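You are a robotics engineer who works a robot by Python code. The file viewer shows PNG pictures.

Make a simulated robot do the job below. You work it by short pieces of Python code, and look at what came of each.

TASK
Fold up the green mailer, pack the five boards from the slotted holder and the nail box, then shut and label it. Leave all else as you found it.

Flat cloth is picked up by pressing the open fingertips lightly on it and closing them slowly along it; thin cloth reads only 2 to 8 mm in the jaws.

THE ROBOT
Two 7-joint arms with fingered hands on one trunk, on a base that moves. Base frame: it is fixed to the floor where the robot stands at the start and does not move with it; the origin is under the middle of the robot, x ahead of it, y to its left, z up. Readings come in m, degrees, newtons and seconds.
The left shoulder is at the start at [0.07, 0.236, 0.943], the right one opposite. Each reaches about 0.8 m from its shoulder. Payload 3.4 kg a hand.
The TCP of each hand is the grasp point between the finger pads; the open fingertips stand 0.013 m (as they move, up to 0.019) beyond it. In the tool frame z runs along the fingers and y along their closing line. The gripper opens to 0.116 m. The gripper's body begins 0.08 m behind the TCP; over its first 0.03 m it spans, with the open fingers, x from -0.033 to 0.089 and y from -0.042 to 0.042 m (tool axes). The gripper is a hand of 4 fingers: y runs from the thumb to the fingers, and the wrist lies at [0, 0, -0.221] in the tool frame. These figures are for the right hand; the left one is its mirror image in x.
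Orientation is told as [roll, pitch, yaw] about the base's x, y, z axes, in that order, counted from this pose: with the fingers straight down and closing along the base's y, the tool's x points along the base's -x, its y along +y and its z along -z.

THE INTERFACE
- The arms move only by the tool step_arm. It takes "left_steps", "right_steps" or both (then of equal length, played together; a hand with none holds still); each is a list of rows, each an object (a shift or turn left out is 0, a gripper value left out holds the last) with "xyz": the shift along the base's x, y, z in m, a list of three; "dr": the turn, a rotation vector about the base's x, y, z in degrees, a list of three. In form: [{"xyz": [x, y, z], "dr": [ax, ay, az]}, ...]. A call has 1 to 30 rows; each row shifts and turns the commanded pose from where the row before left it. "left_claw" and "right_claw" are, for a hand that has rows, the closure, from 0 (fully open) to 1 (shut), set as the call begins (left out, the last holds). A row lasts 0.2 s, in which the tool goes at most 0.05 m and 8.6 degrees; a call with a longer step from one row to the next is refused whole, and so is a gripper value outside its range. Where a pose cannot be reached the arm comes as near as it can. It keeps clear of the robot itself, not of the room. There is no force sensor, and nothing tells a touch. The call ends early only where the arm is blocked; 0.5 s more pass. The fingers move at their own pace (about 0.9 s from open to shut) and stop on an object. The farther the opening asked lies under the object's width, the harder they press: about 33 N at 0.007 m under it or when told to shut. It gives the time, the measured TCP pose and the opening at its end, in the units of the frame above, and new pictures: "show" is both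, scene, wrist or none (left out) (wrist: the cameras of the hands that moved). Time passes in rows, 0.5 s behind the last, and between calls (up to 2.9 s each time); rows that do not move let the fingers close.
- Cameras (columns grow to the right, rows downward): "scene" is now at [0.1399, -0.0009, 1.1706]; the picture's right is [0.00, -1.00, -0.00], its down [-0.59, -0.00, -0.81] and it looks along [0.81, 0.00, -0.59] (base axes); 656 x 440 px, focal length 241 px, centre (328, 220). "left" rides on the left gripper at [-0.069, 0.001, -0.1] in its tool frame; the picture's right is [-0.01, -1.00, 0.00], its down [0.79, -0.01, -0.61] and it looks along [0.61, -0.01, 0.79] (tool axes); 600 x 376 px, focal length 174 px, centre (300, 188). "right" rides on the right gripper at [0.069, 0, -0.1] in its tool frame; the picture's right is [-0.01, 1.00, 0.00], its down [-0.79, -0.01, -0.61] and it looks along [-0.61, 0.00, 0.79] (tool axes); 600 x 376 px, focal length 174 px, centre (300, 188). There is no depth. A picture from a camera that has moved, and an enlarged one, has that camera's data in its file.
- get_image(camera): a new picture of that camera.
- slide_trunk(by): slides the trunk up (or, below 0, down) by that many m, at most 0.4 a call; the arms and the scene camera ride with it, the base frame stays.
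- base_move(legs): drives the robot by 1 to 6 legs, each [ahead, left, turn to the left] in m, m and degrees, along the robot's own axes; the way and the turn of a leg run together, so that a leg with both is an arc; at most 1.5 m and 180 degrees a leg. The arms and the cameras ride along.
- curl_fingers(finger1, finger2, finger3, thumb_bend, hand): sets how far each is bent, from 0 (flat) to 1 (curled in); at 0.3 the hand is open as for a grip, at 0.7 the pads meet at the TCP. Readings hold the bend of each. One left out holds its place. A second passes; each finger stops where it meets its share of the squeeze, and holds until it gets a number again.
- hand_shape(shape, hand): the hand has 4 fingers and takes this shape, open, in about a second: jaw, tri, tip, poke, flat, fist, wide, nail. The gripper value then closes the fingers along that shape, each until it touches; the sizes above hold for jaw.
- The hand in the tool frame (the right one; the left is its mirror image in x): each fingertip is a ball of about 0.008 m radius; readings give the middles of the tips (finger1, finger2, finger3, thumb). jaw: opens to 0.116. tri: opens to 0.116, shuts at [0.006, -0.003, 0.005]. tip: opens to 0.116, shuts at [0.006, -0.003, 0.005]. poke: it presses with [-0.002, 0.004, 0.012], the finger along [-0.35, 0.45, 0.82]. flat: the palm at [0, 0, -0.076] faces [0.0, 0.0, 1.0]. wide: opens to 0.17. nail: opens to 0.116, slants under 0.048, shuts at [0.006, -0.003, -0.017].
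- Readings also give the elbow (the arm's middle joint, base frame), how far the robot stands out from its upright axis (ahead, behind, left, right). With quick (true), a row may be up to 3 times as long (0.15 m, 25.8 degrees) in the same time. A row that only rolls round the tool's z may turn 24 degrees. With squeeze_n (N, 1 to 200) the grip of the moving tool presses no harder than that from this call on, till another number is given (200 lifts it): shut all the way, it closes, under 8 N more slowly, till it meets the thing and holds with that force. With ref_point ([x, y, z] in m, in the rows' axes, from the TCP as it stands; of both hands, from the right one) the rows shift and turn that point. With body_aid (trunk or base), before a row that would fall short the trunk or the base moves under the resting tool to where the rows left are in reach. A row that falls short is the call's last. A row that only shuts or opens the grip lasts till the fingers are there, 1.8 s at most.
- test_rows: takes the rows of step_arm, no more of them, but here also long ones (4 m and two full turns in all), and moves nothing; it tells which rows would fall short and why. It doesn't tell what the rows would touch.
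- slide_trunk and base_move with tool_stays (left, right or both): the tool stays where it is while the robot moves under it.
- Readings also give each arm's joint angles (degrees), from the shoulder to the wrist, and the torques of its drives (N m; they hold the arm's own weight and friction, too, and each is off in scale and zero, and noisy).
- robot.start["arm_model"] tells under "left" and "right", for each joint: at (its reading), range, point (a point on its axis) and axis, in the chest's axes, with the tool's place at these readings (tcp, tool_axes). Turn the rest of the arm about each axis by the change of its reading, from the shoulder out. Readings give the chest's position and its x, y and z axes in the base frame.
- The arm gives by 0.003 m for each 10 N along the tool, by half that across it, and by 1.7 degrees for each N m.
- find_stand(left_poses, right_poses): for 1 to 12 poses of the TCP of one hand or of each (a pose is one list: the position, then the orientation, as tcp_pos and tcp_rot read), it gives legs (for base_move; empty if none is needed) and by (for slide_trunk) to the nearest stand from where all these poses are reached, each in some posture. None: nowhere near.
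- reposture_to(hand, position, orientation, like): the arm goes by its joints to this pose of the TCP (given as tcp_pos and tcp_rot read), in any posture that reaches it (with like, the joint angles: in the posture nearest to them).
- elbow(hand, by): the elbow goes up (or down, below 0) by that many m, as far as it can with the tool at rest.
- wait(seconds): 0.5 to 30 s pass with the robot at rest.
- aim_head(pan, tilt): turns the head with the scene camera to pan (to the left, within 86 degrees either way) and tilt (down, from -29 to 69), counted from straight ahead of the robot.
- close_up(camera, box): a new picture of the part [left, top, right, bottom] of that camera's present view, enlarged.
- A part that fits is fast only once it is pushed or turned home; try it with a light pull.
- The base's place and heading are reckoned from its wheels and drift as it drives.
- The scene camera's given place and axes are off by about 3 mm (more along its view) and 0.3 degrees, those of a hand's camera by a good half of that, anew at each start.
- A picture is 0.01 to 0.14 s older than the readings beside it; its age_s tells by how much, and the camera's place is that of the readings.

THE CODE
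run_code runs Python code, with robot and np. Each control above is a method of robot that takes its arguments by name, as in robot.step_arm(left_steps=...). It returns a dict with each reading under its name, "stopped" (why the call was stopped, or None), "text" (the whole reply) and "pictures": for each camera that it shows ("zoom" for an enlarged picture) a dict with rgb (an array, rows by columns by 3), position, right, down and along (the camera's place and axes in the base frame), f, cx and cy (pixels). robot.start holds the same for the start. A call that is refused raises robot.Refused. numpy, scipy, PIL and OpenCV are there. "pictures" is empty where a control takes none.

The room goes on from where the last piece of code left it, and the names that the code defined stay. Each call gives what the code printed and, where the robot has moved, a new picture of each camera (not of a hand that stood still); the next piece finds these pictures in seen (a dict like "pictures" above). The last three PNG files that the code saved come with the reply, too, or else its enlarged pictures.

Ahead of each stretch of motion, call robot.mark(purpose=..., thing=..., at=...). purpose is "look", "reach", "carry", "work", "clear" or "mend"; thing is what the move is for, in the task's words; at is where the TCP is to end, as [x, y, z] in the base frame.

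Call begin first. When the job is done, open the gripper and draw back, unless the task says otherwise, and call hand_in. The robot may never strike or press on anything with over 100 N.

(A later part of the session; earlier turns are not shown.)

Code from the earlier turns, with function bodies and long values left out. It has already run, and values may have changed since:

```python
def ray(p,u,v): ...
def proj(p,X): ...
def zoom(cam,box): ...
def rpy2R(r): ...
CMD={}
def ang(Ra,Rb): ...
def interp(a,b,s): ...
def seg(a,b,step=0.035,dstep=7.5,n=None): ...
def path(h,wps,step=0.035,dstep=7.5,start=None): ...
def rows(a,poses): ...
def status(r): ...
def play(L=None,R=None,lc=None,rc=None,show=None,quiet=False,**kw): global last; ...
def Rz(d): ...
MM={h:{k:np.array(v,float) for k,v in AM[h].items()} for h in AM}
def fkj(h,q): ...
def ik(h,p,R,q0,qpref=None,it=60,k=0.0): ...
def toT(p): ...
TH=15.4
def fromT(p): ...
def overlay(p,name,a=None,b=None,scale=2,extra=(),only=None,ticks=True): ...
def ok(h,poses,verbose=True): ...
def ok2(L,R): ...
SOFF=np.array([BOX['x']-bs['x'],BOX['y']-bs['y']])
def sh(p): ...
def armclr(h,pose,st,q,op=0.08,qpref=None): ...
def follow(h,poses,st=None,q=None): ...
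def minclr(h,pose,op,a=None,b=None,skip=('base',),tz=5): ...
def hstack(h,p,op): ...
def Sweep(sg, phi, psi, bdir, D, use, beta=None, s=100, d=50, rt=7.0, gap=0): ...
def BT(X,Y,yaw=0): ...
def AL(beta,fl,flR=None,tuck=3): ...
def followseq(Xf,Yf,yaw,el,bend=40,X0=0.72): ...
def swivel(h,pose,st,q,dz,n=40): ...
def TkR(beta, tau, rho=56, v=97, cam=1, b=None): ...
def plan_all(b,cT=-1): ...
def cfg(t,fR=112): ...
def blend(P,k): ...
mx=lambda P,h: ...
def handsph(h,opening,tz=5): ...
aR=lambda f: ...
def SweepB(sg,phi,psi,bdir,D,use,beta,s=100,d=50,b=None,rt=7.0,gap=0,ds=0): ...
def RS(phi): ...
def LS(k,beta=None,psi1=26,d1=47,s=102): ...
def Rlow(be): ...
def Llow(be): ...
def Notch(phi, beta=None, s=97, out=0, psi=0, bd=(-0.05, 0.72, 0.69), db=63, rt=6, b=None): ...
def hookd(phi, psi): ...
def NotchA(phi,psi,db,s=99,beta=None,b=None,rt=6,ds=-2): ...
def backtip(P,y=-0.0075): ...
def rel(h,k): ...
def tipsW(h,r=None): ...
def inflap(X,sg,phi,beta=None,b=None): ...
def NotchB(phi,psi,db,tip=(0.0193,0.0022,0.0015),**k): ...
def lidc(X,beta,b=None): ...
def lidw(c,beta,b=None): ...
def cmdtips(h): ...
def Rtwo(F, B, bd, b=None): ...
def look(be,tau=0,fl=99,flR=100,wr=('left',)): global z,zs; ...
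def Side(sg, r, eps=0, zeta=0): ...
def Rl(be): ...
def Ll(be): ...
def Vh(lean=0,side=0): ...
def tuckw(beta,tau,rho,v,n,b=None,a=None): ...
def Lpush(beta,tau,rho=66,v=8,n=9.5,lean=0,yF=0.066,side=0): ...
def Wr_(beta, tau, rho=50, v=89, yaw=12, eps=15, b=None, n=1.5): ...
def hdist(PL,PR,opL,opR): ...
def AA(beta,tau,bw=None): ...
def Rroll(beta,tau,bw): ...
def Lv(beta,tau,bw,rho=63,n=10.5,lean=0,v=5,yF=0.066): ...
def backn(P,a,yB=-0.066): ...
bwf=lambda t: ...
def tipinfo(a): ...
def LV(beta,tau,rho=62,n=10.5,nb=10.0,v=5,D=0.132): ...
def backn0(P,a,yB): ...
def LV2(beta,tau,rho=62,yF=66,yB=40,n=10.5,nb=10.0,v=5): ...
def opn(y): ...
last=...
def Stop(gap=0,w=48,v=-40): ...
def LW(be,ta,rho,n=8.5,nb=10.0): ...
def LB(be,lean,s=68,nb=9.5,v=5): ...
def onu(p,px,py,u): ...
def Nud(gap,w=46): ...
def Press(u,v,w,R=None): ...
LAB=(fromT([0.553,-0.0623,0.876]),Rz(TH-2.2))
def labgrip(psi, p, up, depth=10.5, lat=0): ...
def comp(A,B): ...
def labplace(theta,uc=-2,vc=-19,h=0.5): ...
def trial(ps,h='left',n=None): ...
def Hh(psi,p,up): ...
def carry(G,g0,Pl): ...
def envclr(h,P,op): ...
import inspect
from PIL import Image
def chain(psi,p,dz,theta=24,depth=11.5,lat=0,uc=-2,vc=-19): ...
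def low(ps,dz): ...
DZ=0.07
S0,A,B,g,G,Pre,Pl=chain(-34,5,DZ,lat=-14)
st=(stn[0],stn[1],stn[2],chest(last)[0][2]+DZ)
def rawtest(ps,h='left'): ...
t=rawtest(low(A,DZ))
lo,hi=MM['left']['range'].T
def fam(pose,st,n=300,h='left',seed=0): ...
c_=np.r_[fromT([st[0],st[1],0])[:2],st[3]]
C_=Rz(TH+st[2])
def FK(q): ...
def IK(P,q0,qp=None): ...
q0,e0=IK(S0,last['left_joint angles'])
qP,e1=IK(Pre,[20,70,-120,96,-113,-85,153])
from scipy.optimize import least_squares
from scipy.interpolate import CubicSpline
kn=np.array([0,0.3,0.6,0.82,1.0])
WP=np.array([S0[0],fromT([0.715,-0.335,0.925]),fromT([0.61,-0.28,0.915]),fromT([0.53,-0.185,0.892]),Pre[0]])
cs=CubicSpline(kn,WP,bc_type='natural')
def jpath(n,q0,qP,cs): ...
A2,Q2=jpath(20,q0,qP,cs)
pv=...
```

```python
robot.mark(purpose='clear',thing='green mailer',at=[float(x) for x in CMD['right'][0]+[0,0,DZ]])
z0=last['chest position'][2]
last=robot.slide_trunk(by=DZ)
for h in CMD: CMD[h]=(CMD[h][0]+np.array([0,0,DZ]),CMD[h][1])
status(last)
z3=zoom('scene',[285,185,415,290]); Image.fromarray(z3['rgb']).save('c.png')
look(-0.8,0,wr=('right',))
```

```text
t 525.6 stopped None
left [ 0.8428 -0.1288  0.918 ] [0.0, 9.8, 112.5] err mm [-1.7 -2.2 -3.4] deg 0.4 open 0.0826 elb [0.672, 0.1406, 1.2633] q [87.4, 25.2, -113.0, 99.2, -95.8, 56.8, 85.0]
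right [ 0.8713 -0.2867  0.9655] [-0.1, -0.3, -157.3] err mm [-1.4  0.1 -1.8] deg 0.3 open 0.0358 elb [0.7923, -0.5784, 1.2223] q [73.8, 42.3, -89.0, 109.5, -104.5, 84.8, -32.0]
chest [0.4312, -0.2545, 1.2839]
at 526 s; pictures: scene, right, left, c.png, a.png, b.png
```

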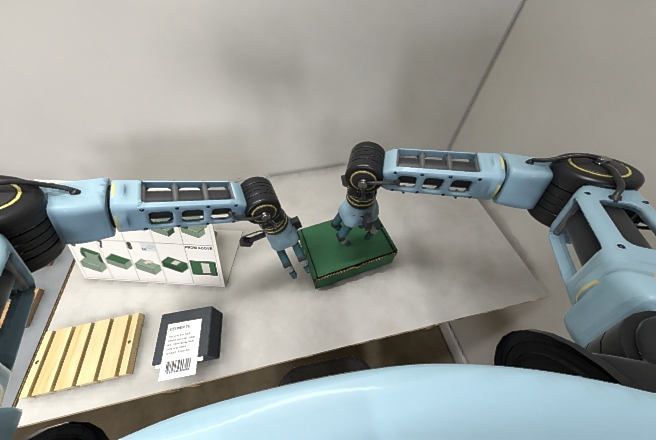

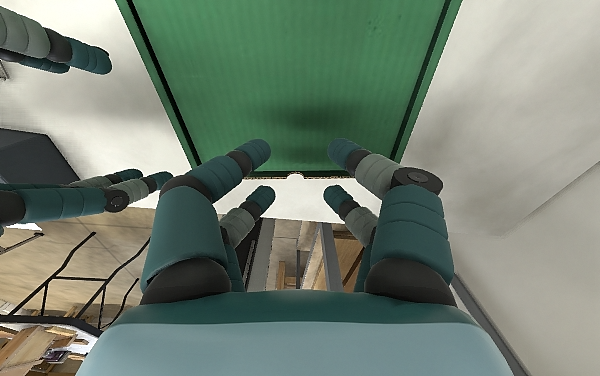

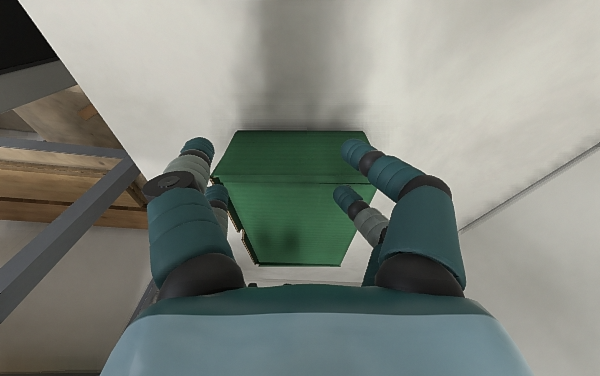

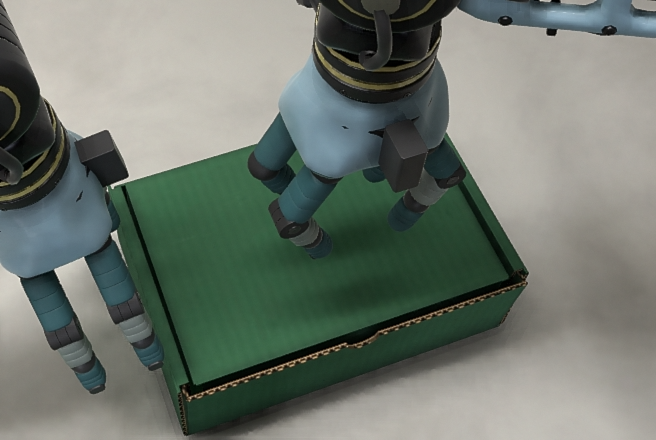

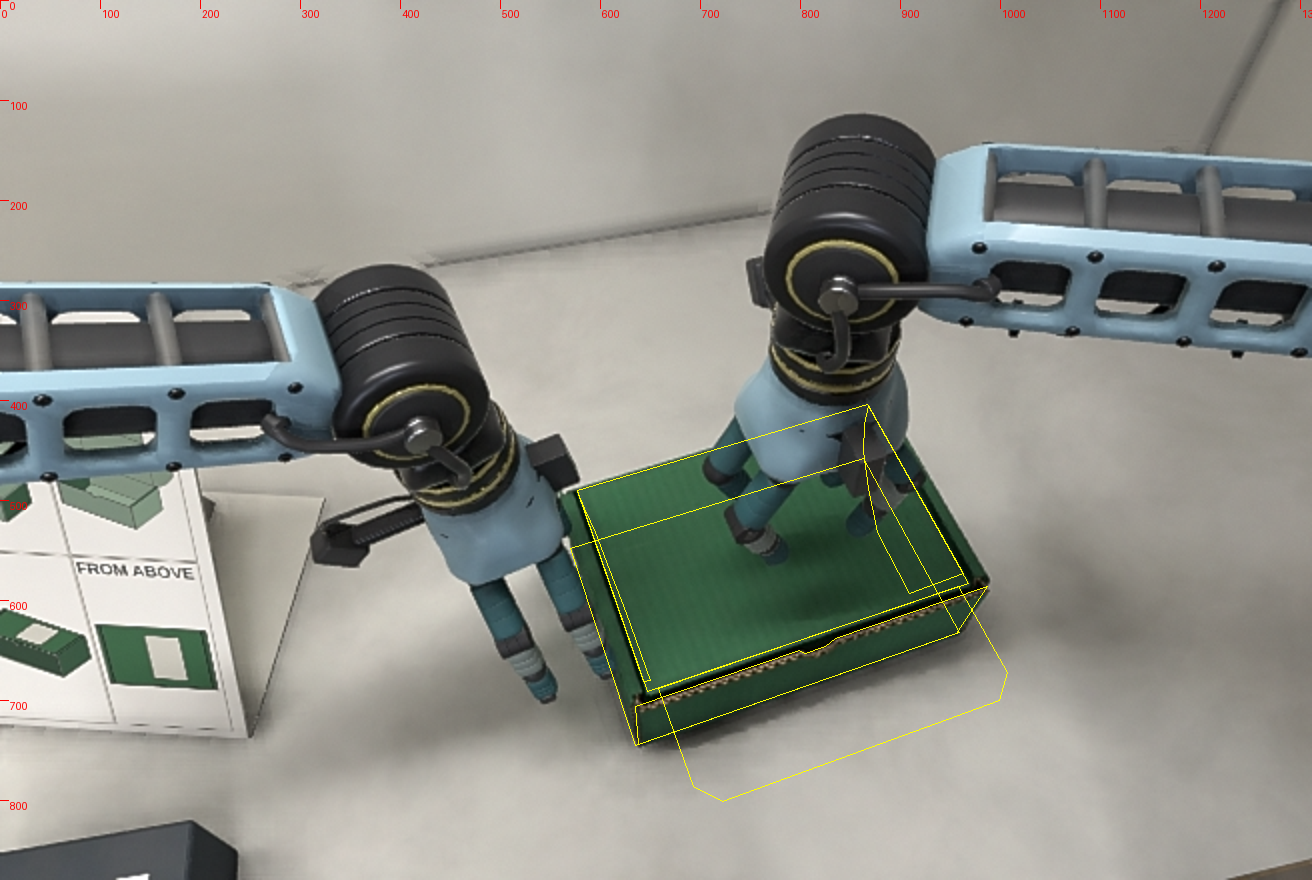

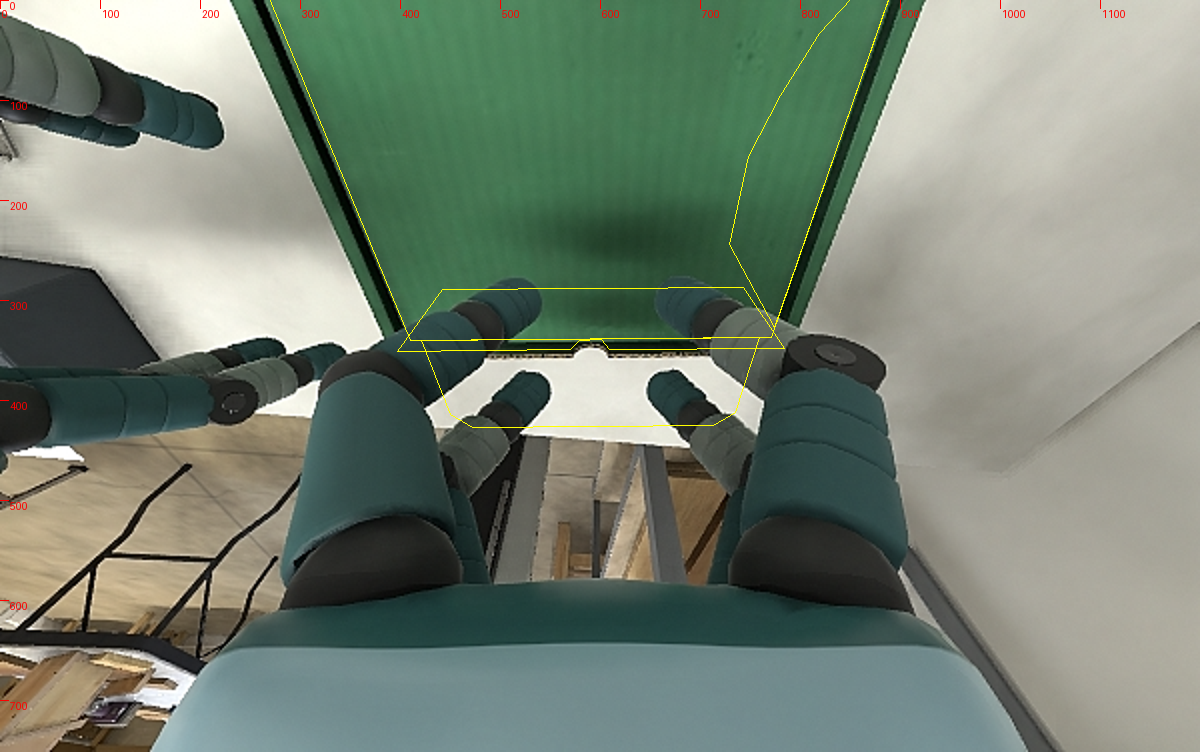

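```python
A2,Q2=jpath(60,q0,qP,cs); A2[-1]=Pre
def resample(start,ps,step=0.033,dstep=8.0):
    P=[start]+list(ps); c=np.r_[0,np.cumsum([max(np.linalg.norm(P[i+1][0]-P[i][0])/step,ang(P[i][1],P[i+1][1])/dstep) for i in range(len(P)-1)])]
    n=int(np.ceil(c[-1])); out=[]
    for s in np.linspace(0,c[-1],n+1)[1:]:
        i=min(np.searchsorted(c,s-1e-9)-1,len(P)-2); out.append(interp(P[i],P[i+1],(s-c[i])/(c[i+1]-c[i])))
    return out
L=resample(CMD['left'],A2)
Rr=seg(CMD['right'],Press(50,-19,150),n=8)
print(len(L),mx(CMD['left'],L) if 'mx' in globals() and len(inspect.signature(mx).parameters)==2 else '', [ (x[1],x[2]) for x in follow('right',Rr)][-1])
if ok2(L,Rr):
    robot.mark(purpose='reach',thing='label',at=[float(x) for x in Pre[0]])
    play(L,Rr,lc=1-0.036/0.116,show='both')
    pl=last['pictures']['left']
    def labcorners(Lp): return [Lp[0]+Lp[1]@np.array([x,y,0]) for x,y in ((0,0.038),(0,-0.038),(0.114,-0.038),(0.114,0.038))]
    overlay(pl,'b.png',only=[],extra=labcorners(LAB))
    zs=sh(zoom('scene',[95,290,255,400])); overlay(zs,'a.png',only=[],extra=labcorners(LAB)+list(tipsW('left')))
```

```text
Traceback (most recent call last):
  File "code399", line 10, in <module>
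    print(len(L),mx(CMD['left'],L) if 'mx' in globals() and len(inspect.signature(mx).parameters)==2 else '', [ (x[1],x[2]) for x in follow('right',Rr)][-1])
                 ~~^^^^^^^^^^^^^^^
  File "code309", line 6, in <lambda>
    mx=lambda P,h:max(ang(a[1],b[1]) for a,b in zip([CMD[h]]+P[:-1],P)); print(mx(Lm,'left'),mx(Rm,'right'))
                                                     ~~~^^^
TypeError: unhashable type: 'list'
at 526 s; pictures: none, as the robot has not moved
```

```python
print(len(L),mx(L,'left'),[ (x[1],x[2]) for x in follow('right',Rr)][-1])
def labcorners(Lp): return [Lp[0]+Lp[1]@np.array([x,y,0]) for x,y in ((0,0.038),(0,-0.038),(0.114,-0.038),(0.114,0.038))]
if ok2(L,Rr) and mx(L,'left')<8.6:
    robot.mark(purpose='reach',thing='label',at=[float(x) for x in Pre[0]])
    play(L,Rr,lc=1-0.036/0.116,show='both')
    pl=last['pictures']['left']
    overlay(pl,'b.png',only=[],extra=labcorners(LAB))
    zs=sh(zoom('scene',[95,290,255,400])); overlay(zs,'a.png',only=[],extra=labcorners(LAB)+list(tipsW('left')))
```

```text
22 7.77744870274685 (array([ 0.647, -0.71 ,  1.223]), np.float64(0.035))
t 531.3 stopped None
left [0.5155 0.0648 0.8743] [84.8, 0.1, -110.9] err mm [ 0.5 -2.3 -2.1] deg 0.2 open 0.0364 elb [0.2999, 0.2069, 1.192] q [-56.0, 66.0, -36.7, 93.5, 38.8, 74.6, -14.5]
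right [ 0.9705 -0.2567  0.9564] [0.1, -0.3, -157.3] err mm [-2.4  0.1 -2.4] deg 0.3 open 0.0358 elb [0.8146, -0.5147, 1.2191] q [75.5, 28.1, -87.2, 78.4, -101.7, 83.6, -49.0]
chest [0.4282, -0.2526, 1.2815]
at 531 s; pictures: scene, right, left, b.png, a.png
```

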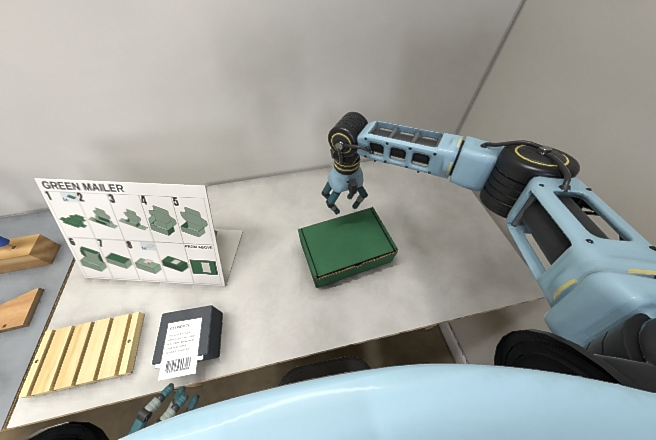

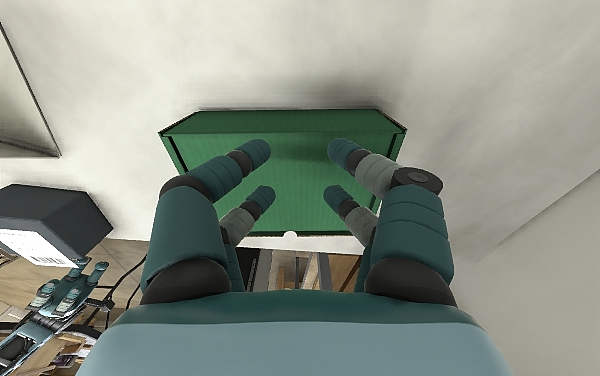

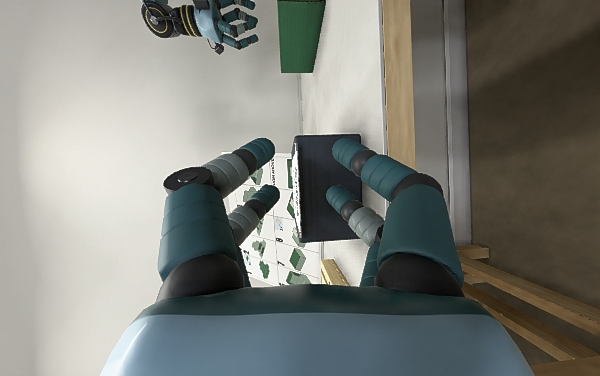

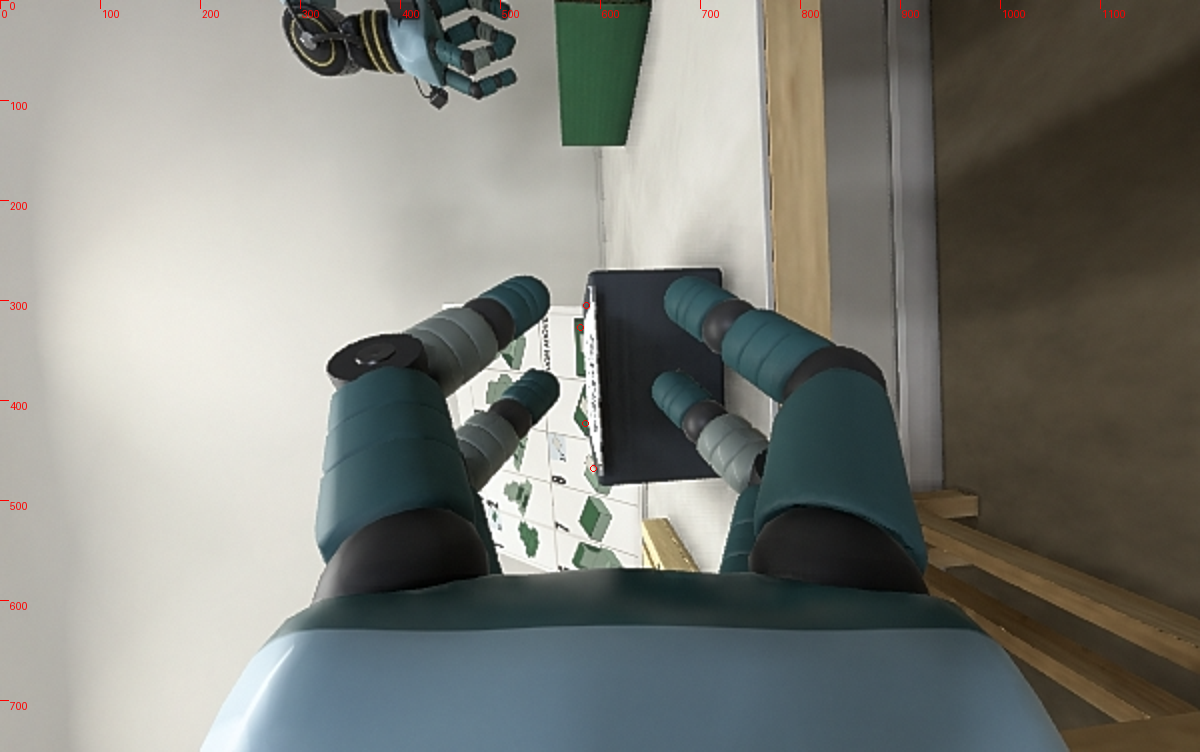

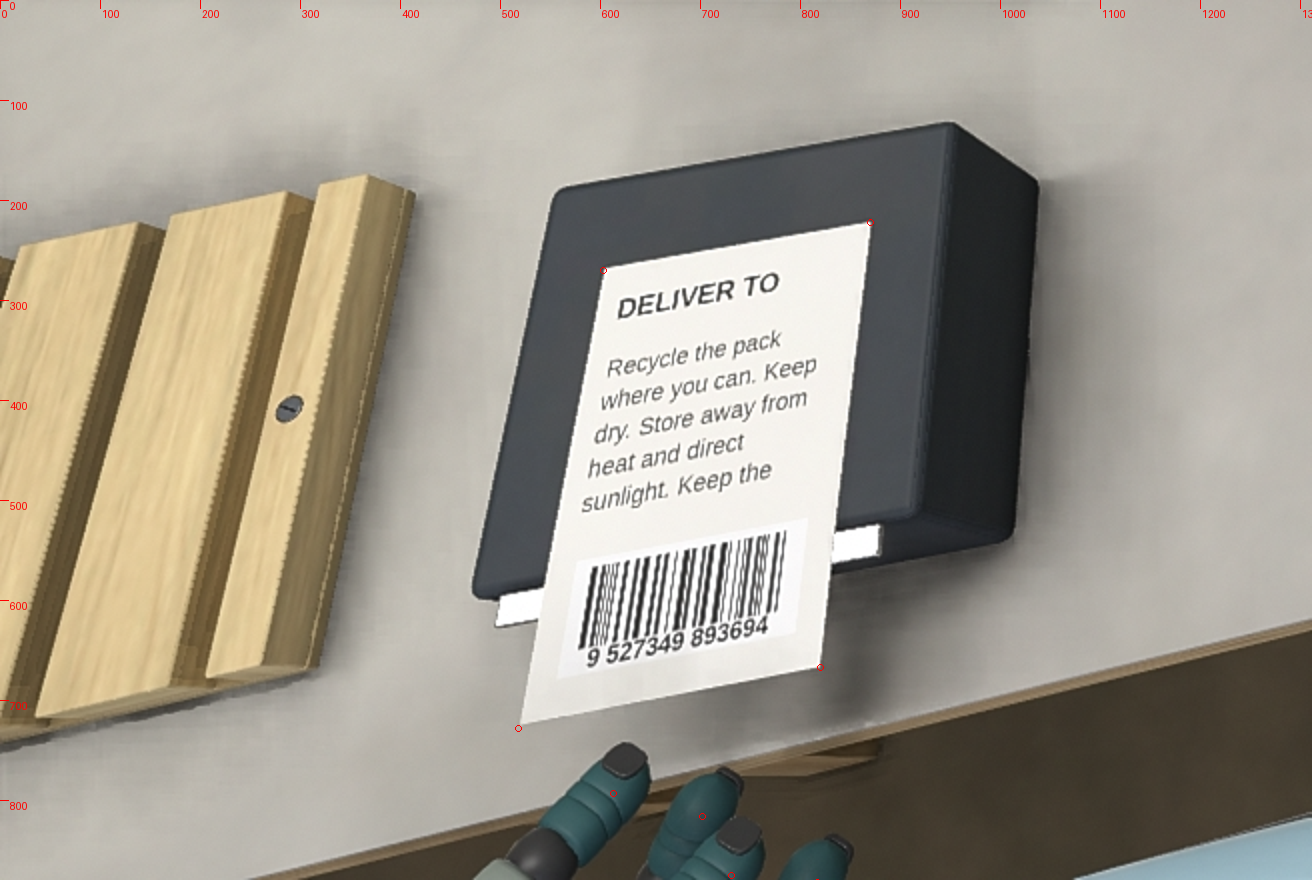

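```python
zl=zoom('left',[215,125,385,245]); overlay(zl,'b.png',only=[],extra=labcorners(LAB)+list(tipsW('left')))
print([np.round(proj(zl,c)*2) for c in labcorners(LAB)], SOFF)
print(np.round([LAB[1].T@(t-LAB[0])*1000 for t in tipsW('left')],1))
```

```text
[array([580., 685.]), array([556., 173.]), array([539., 242.]), array([553., 542.])] [-0.0022  0.0056]
[[-43.7 -33.8  25.3]
 [-21.4  -1.8  23.8]
 [-26.1   1.5 -28.8]
 [-46.4 -31.  -28.2]]
at 531 s; pictures: b.png
```

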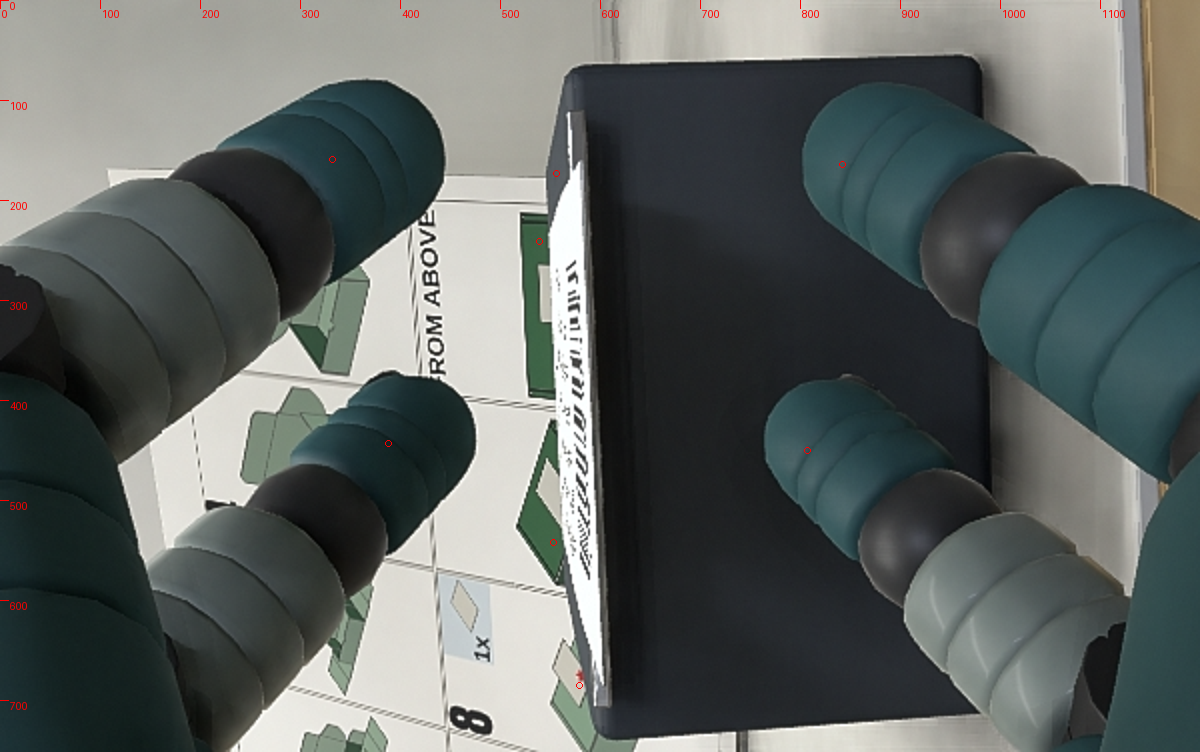

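```python
Gc=(CMD['left'][0]+LAB[1]@np.array([0.0355,0.0,0.002]),CMD['left'][1])
L=[interp(CMD['left'],Gc,s) for s in (0.45,0.85,1.0)]
if ok('left',L):
    robot.mark(purpose='reach',thing='label',at=[float(x) for x in Gc[0]])
    play(L,quiet=True)
    print(np.round([LAB[1].T@(t-LAB[0])*1000 for t in tipsW('left')],1))
    play([Gc],lc=1.0,squeeze_n=24,show='both')
    print(np.round([LAB[1].T@(t-LAB[0])*1000 for t in tipsW('left')],1))
    zl=zoom('left',[215,105,385,245]); overlay(zl,'b.png',only=[],extra=labcorners(LAB)+list(tipsW('left')))
    zs=sh(zoom('scene',[95,290,255,400])); overlay(zs,'a.png',only=[],extra=labcorners(LAB)+list(tipsW('left')))
```

```text
[[ -9.5 -33.2  27.4]
 [ 12.7  -1.1  25.9]
 [  8.    2.1 -26.7]
 [-12.2 -30.4 -26.1]]
t 534.5 stopped None
left [0.5499 0.0728 0.8759] [84.8, 0.1, -110.9] err mm [ 0.3 -2.4 -2.5] deg 0.2 open 0.0001 elb [0.3184, 0.2185, 1.1932] q [-49.6, 69.6, -40.5, 95.8, 43.2, 72.0, -14.4]
right [ 0.9709 -0.2569  0.9562] [0.0, -0.3, -157.4] err mm [-2.  -0.1 -2.6] deg 0.3 open 0.0358 elb [0.8123, -0.5152, 1.22] q [75.4, 28.1, -87.3, 78.4, -101.7, 83.5, -49.0]
chest [0.4307, -0.2528, 1.2822]
[[ -9.6 -32.4   4.9]
 [ 11.2  -0.6   4.5]
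 [ 10.8   0.1  -8.1]
 [-10.7 -31.5  -4.3]]
at 534 s; pictures: scene, left, b.png, a.png
```

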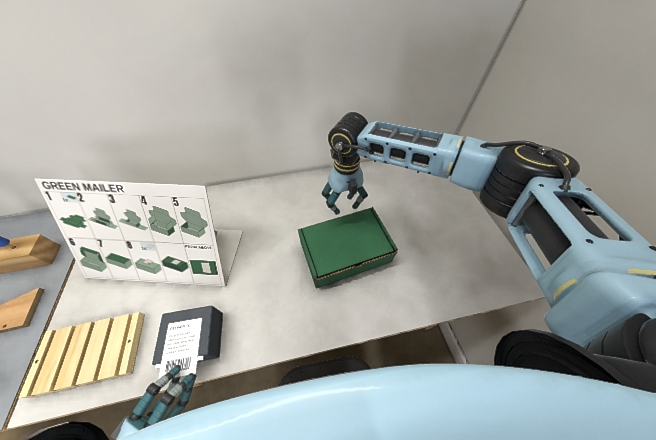

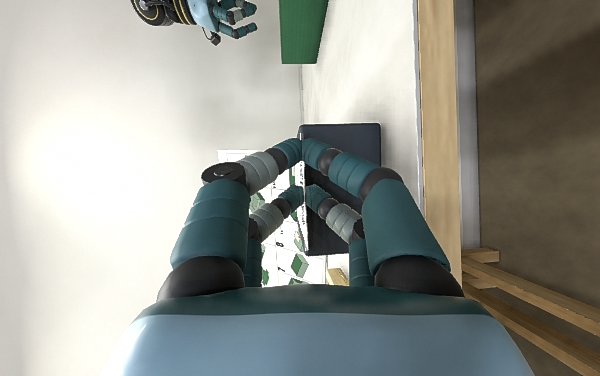

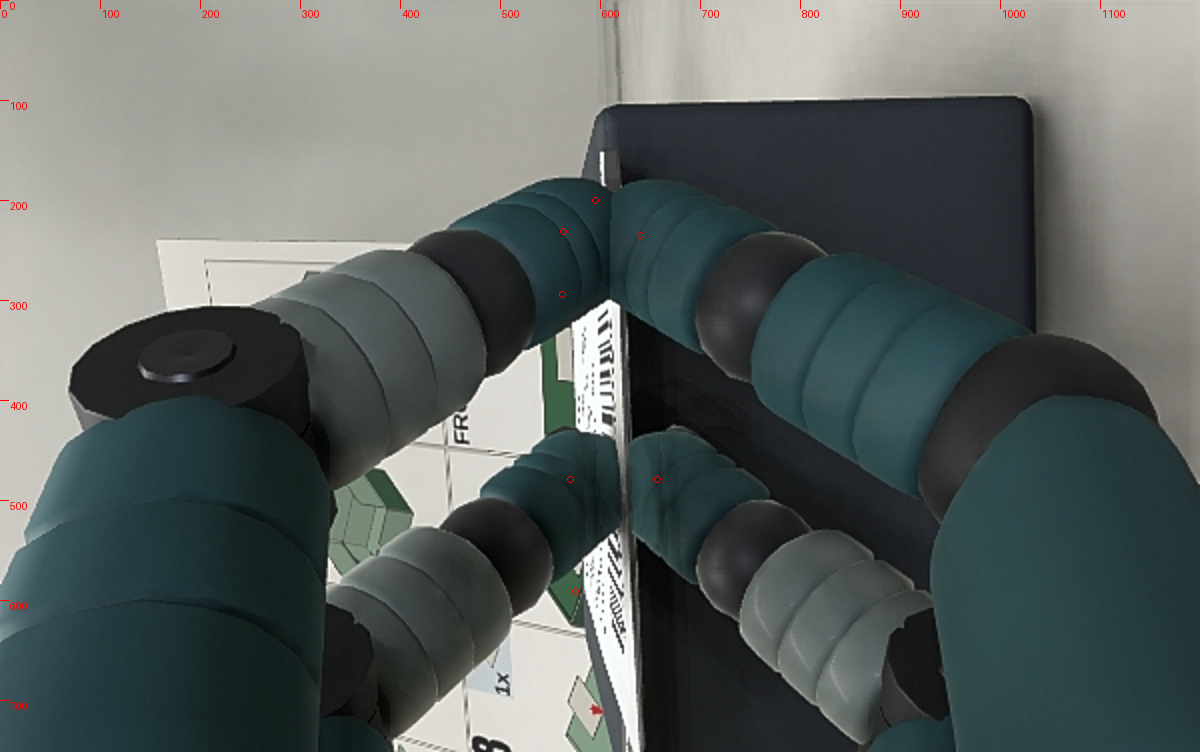

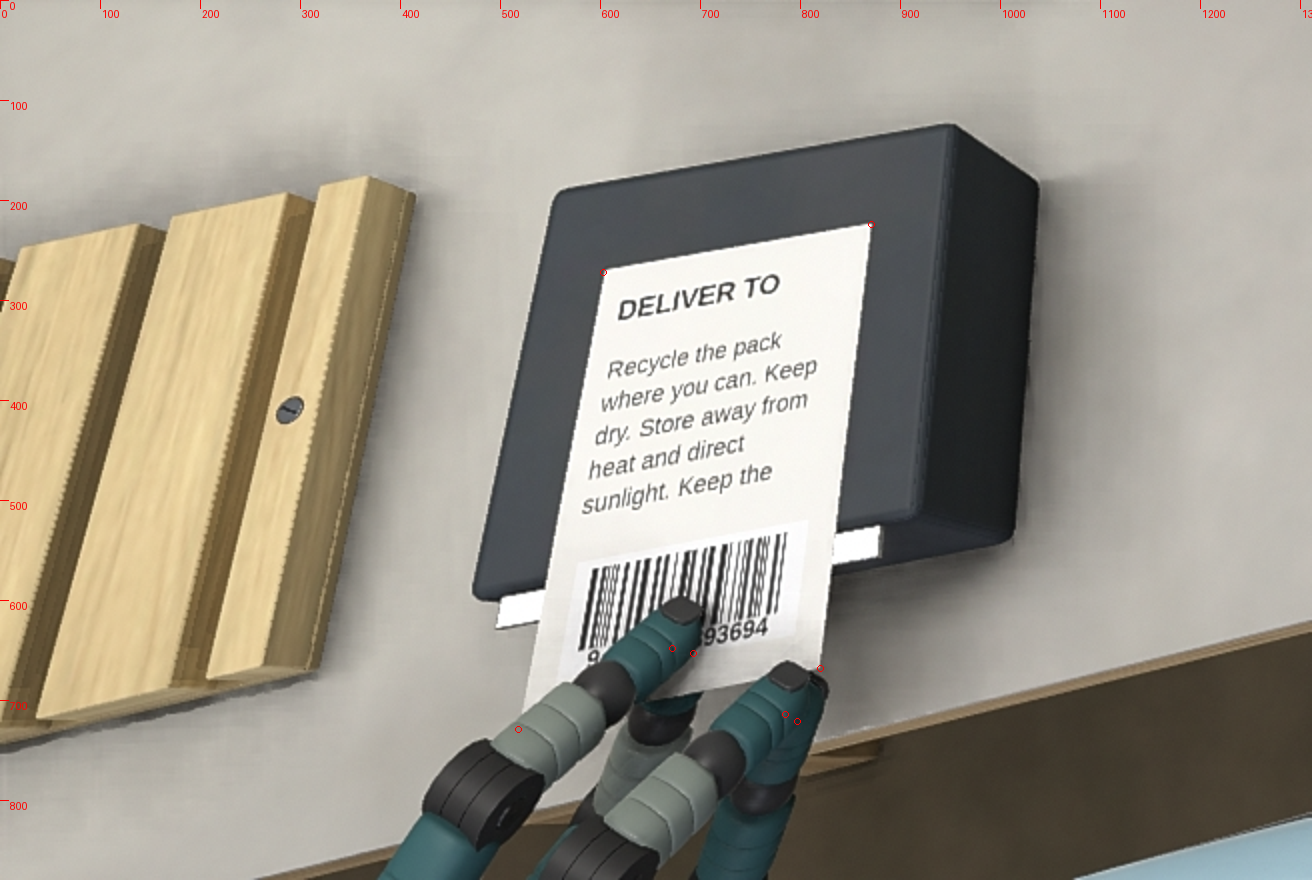

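```python
Hm=(np.array(last['left_tcp_pos']),rpy2R(last['left_tcp_rot']))
g_meas=(LAB[1].T@(Hm[0]-LAB[0]),LAB[1].T@Hm[1])
Up=(Gc[0]+LAB[1]@np.array([-0.018,0,0.032]),Gc[1])
L=[interp(Gc,Up,s) for s in (0.1,0.25,0.45,0.72,1.0)]
if ok('left',L):
    robot.mark(purpose='carry',thing='label',at=[float(x) for x in Up[0]])
    play(L,show='both')
    def inv(A): return (-A[1].T@A[0],A[1].T)
    def Hnow(h='left'): return (np.array(last[h+'_tcp_pos']),rpy2R(last[h+'_tcp_rot']))
    Ln=comp(Hnow(),inv(g_meas))
    zl=zoom('left',[185,85,415,265]); overlay(zl,'b.png',only=[],extra=labcorners(Ln)+list(tipsW('left')))
    zs=sh(zoom('scene',[85,295,245,405])); overlay(zs,'a.png',only=[],extra=labcorners(Ln)+list(tipsW('left')))
```

```text
t 536.9 stopped None
left [0.5285 0.0676 0.9071] [84.8, 0.1, -110.9] err mm [-3.5 -3.5 -3.3] deg 0.2 open 0.0001 elb [0.3301, 0.2373, 1.2179] q [-54.6, 77.2, -43.3, 103.0, 48.5, 77.3, -21.2]
right [ 0.9693 -0.2567  0.9566] [0.1, -0.3, -157.4] err mm [-3.6  0.1 -2.2] deg 0.3 open 0.0358 elb [0.8123, -0.5177, 1.2196] q [75.4, 28.2, -87.3, 78.7, -101.7, 83.6, -48.8]
chest [0.4303, -0.2525, 1.2817]
at 537 s; pictures: scene, left, b.png, a.png
```

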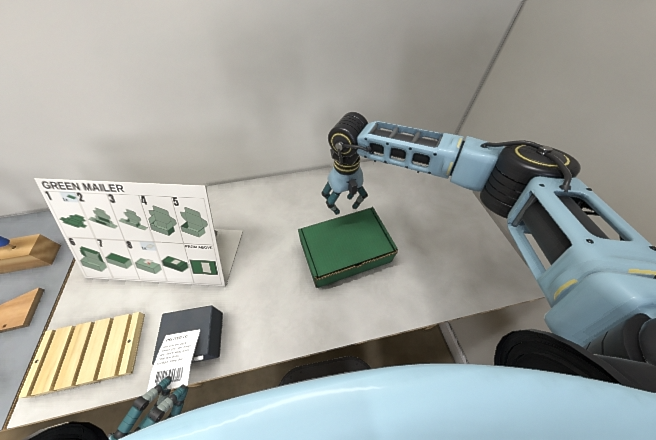

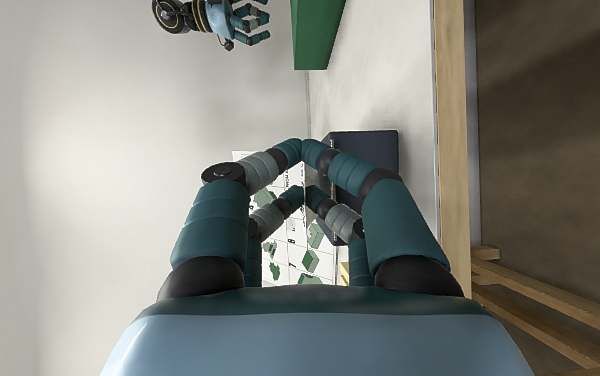

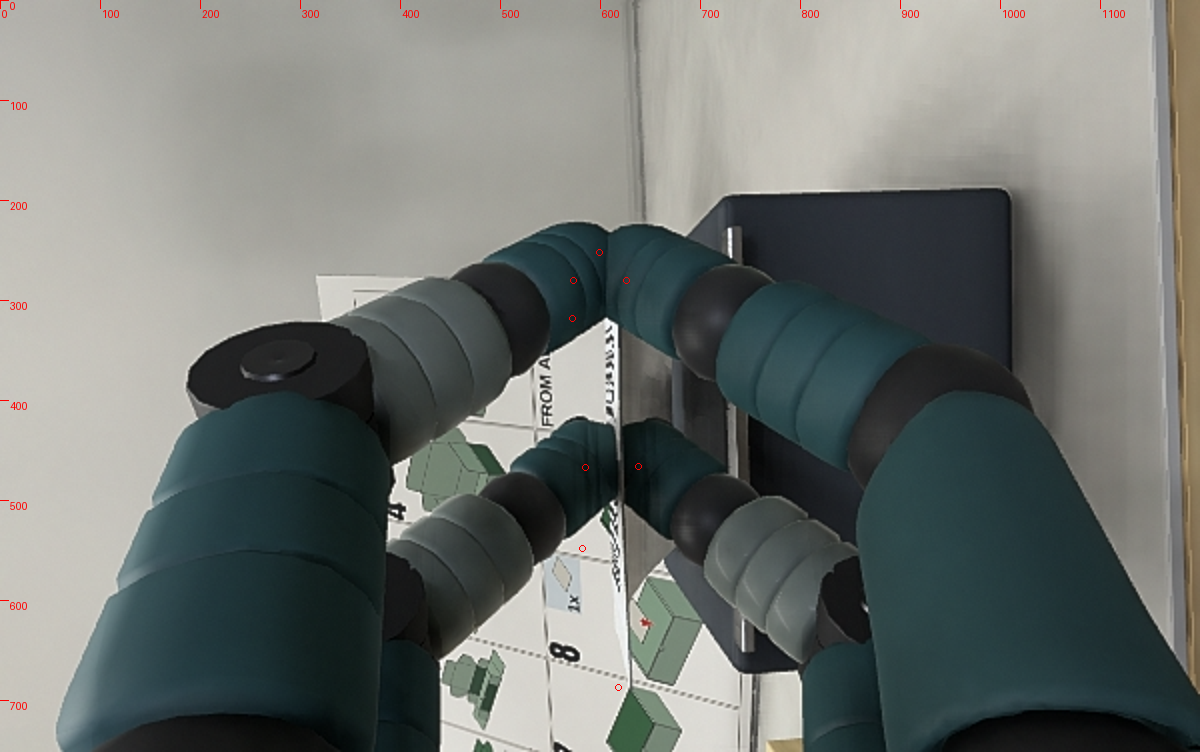

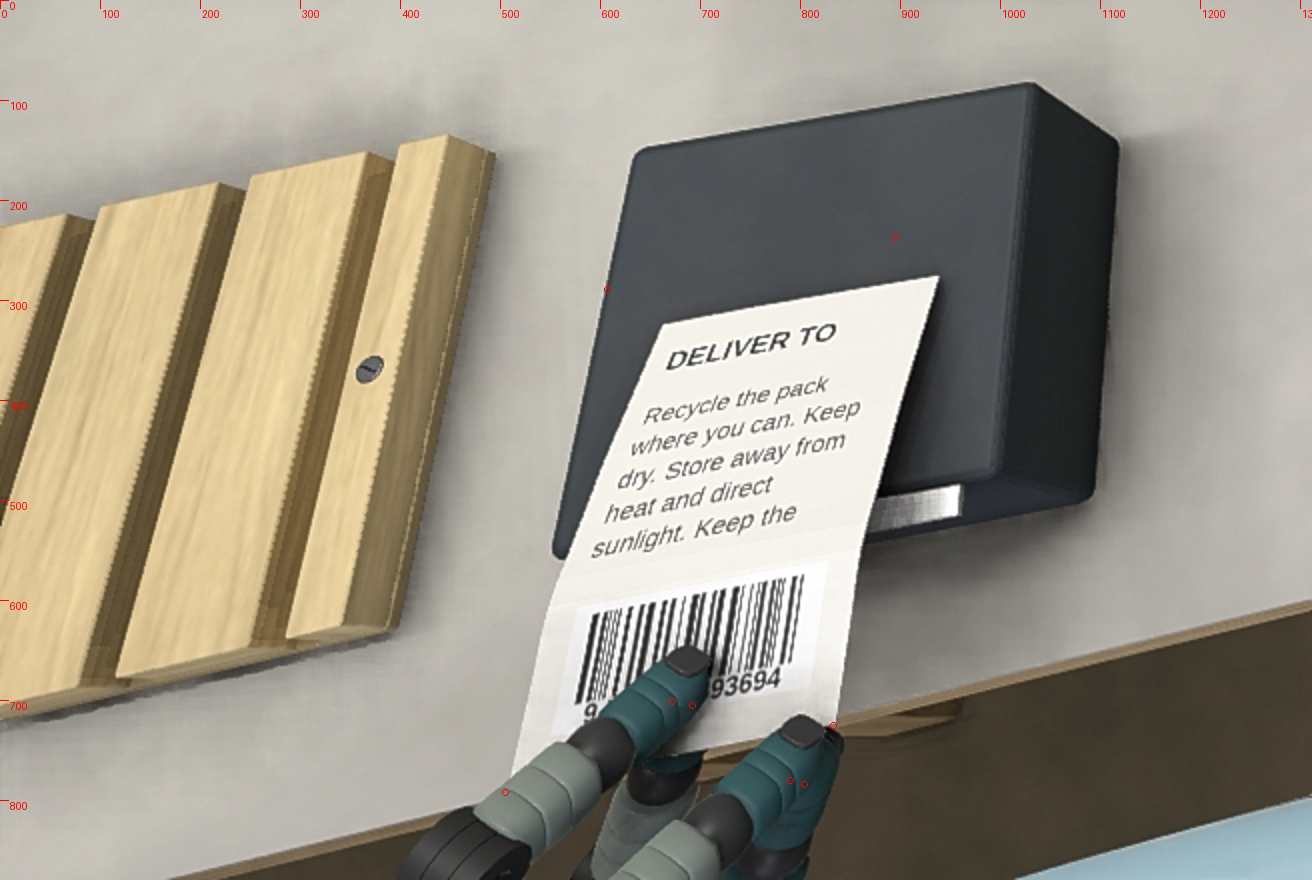

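```python
def onplane(p,u,v,P0,n):
    o,d=ray(p,u/2,v/2); return o+d*((P0-o)@n)/(d@n)
def labpt(p,u,v,Lp,side): 
    X=onplane(p,u,v,Lp[0]+Lp[1][:,1]*0.038*side,Lp[1][:,1]); return np.round(Lp[1].T@(X-Lp[0])*1000,1),round(X[2],4)
for nm,u,v,s in (('farL',663,323,1),('farR',940,275,-1),('k1L',548,610,1),('k1R',861,548,-1),('nearR',835,722,-1),('nearL?',512,775,1)):
    print(nm,labpt(zs,u,v,Ln,s))
zr=zoom('right',[0,170,130,290]); overlay(zr,'c.png',only=[],extra=labcorners(Ln)+list(tipsW('left')))
```

```text
farL (array([110.4,  38. , -29. ]), np.float64(0.8782))
farR (array([109.9, -38. , -30.2]), np.float64(0.877))
k1L (array([38.2, 38. , -2.3]), np.float64(0.9049))
k1R (array([ 38.4, -38. ,  -3. ]), np.float64(0.9042))
nearR (array([  0.7, -38. ,  -0.8]), np.float64(0.9064))
nearL? (array([ 3.5, 38. , -1.3]), np.float64(0.9059))
at 537 s; pictures: c.png
```

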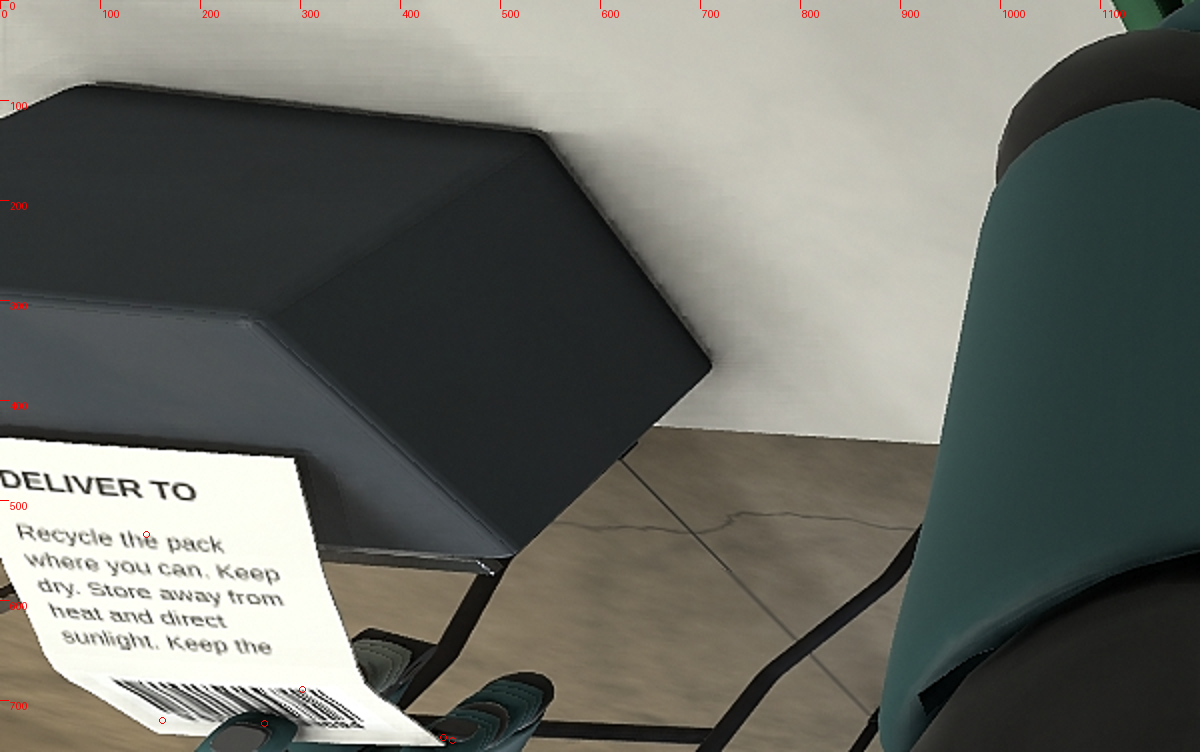

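```python
Pl=comp(labplace(24),g_meas)
U2=(fromT([0.537,-0.105,0.943]),Gc[1]); M=(fromT([0.63,-0.275,0.962]),interp(U2,Pl,0.25)[1])
Ab=(Pl[0]+np.array([0,0,0.045]),Pl[1])
L=path('left',[(U2[0],U2[1],0.018),(M[0],M[1],0.03)])
print(len(L),trial(L),'|',trial(L+path('left',[Ab,Pl],start=M)))
for p in L: ec=envclr('left',p,0.0); print(np.round(toT(p[0]),3),ec['disp'],ec['bar'],minclr('left',p,0.0))
```

```text
10 every row is in reach | every row is in reach
[ 0.534 -0.083  0.921] (43, 'f3tip') (38, 'f3mid') (325.7, 'owL:thtip')
[ 0.535 -0.094  0.932] (51, 'f3mid') (45, 'f3mid') (316.8, 'owL:thtip')
[ 0.537 -0.105  0.943] (58, 'f3mid') (52, 'f3mid') (308.3, 'owL:thtip')
[ 0.55  -0.129  0.946] (52, 'f3mid') (46, 'f3mid') (281.5, 'owL:thtip')
[ 0.564 -0.154  0.948] (46, 'f3mid') (40, 'f3prox') (255.0, 'owL:thtip')
[ 0.577 -0.178  0.951] (42, 'f3prox') (42, 'f3prox') (228.7, 'owL:thtip')
[ 0.59  -0.202  0.954] (50, 'f3prox') (56, 'f3prox') (202.8, 'owL:thtip')
[ 0.603 -0.226  0.957] (68, 'f3prox') (71, 'body') (177.5, 'owL:thtip')
[ 0.617 -0.251  0.959] (80, 'body') (85, 'body') (153.1, 'owL:thtip')
[ 0.63  -0.275  0.962] (95, 'body') (100, 'body') (130.0, 'owL:thtip')
at 537 s; pictures: scene
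```

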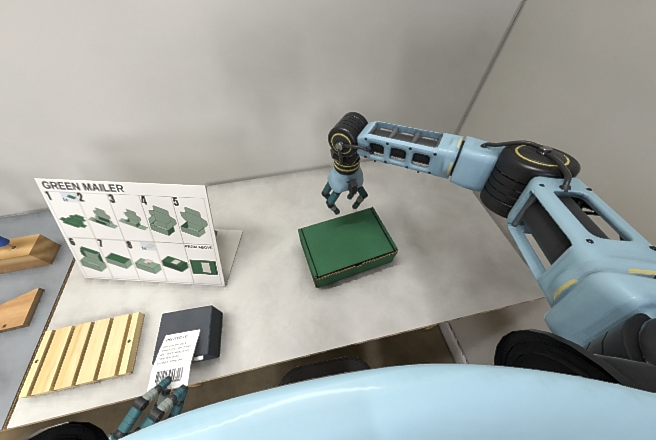

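```python
robot.mark(purpose='carry',thing='label',at=[float(x) for x in M[0]])
play(L,show='both')
Ln=comp(Hnow(),inv(g_meas))
def zoomat(cam,X,w,h):
    p=robot.get_image(camera=cam)['pictures'][cam]; u,v=proj(p,X); H_,W_=p['rgb'].shape[:2]
    u=np.clip(u,w/2,W_-w/2); v=np.clip(v,h/2,H_-h/2); return zoom(cam,[u-w/2,v-h/2,u+w/2,v+h/2])
cen=Ln[0]+Ln[1][:,0]*0.05
zl=zoom('left',[185,85,415,265]); overlay(zl,'b.png',only=[],extra=labcorners(Ln)+list(tipsW('left')))
zs=sh(zoomat('scene',cen,160,108)); overlay(zs,'a.png',only=[],extra=labcorners(Ln)+list(tipsW('left')))
zr=zoomat('right',cen,180,113); overlay(zr,'c.png',only=[],extra=labcorners(Ln)+list(tipsW('left')))
```

```text
t 539.5 stopped None
left [ 0.6784 -0.1002  0.9603] [80.3, -3.7, -108.5] err mm [-2.  -2.4 -1.7] deg 0.2 open 0.0001 elb [0.3075, 0.1832, 1.1386] q [-38.4, 56.7, -44.3, 131.9, 75.9, 35.0, -60.2]
right [ 0.97   -0.2568  0.9569] [0.0, -0.3, -157.4] err mm [-2.9  0.  -1.9] deg 0.3 open 0.0358 elb [0.8127, -0.514, 1.2207] q [75.2, 28.1, -87.4, 78.5, -101.9, 83.3, -48.9]
chest [0.4287, -0.2539, 1.2836]
at 540 s; pictures: scene, left, b.png, a.png, c.png
```

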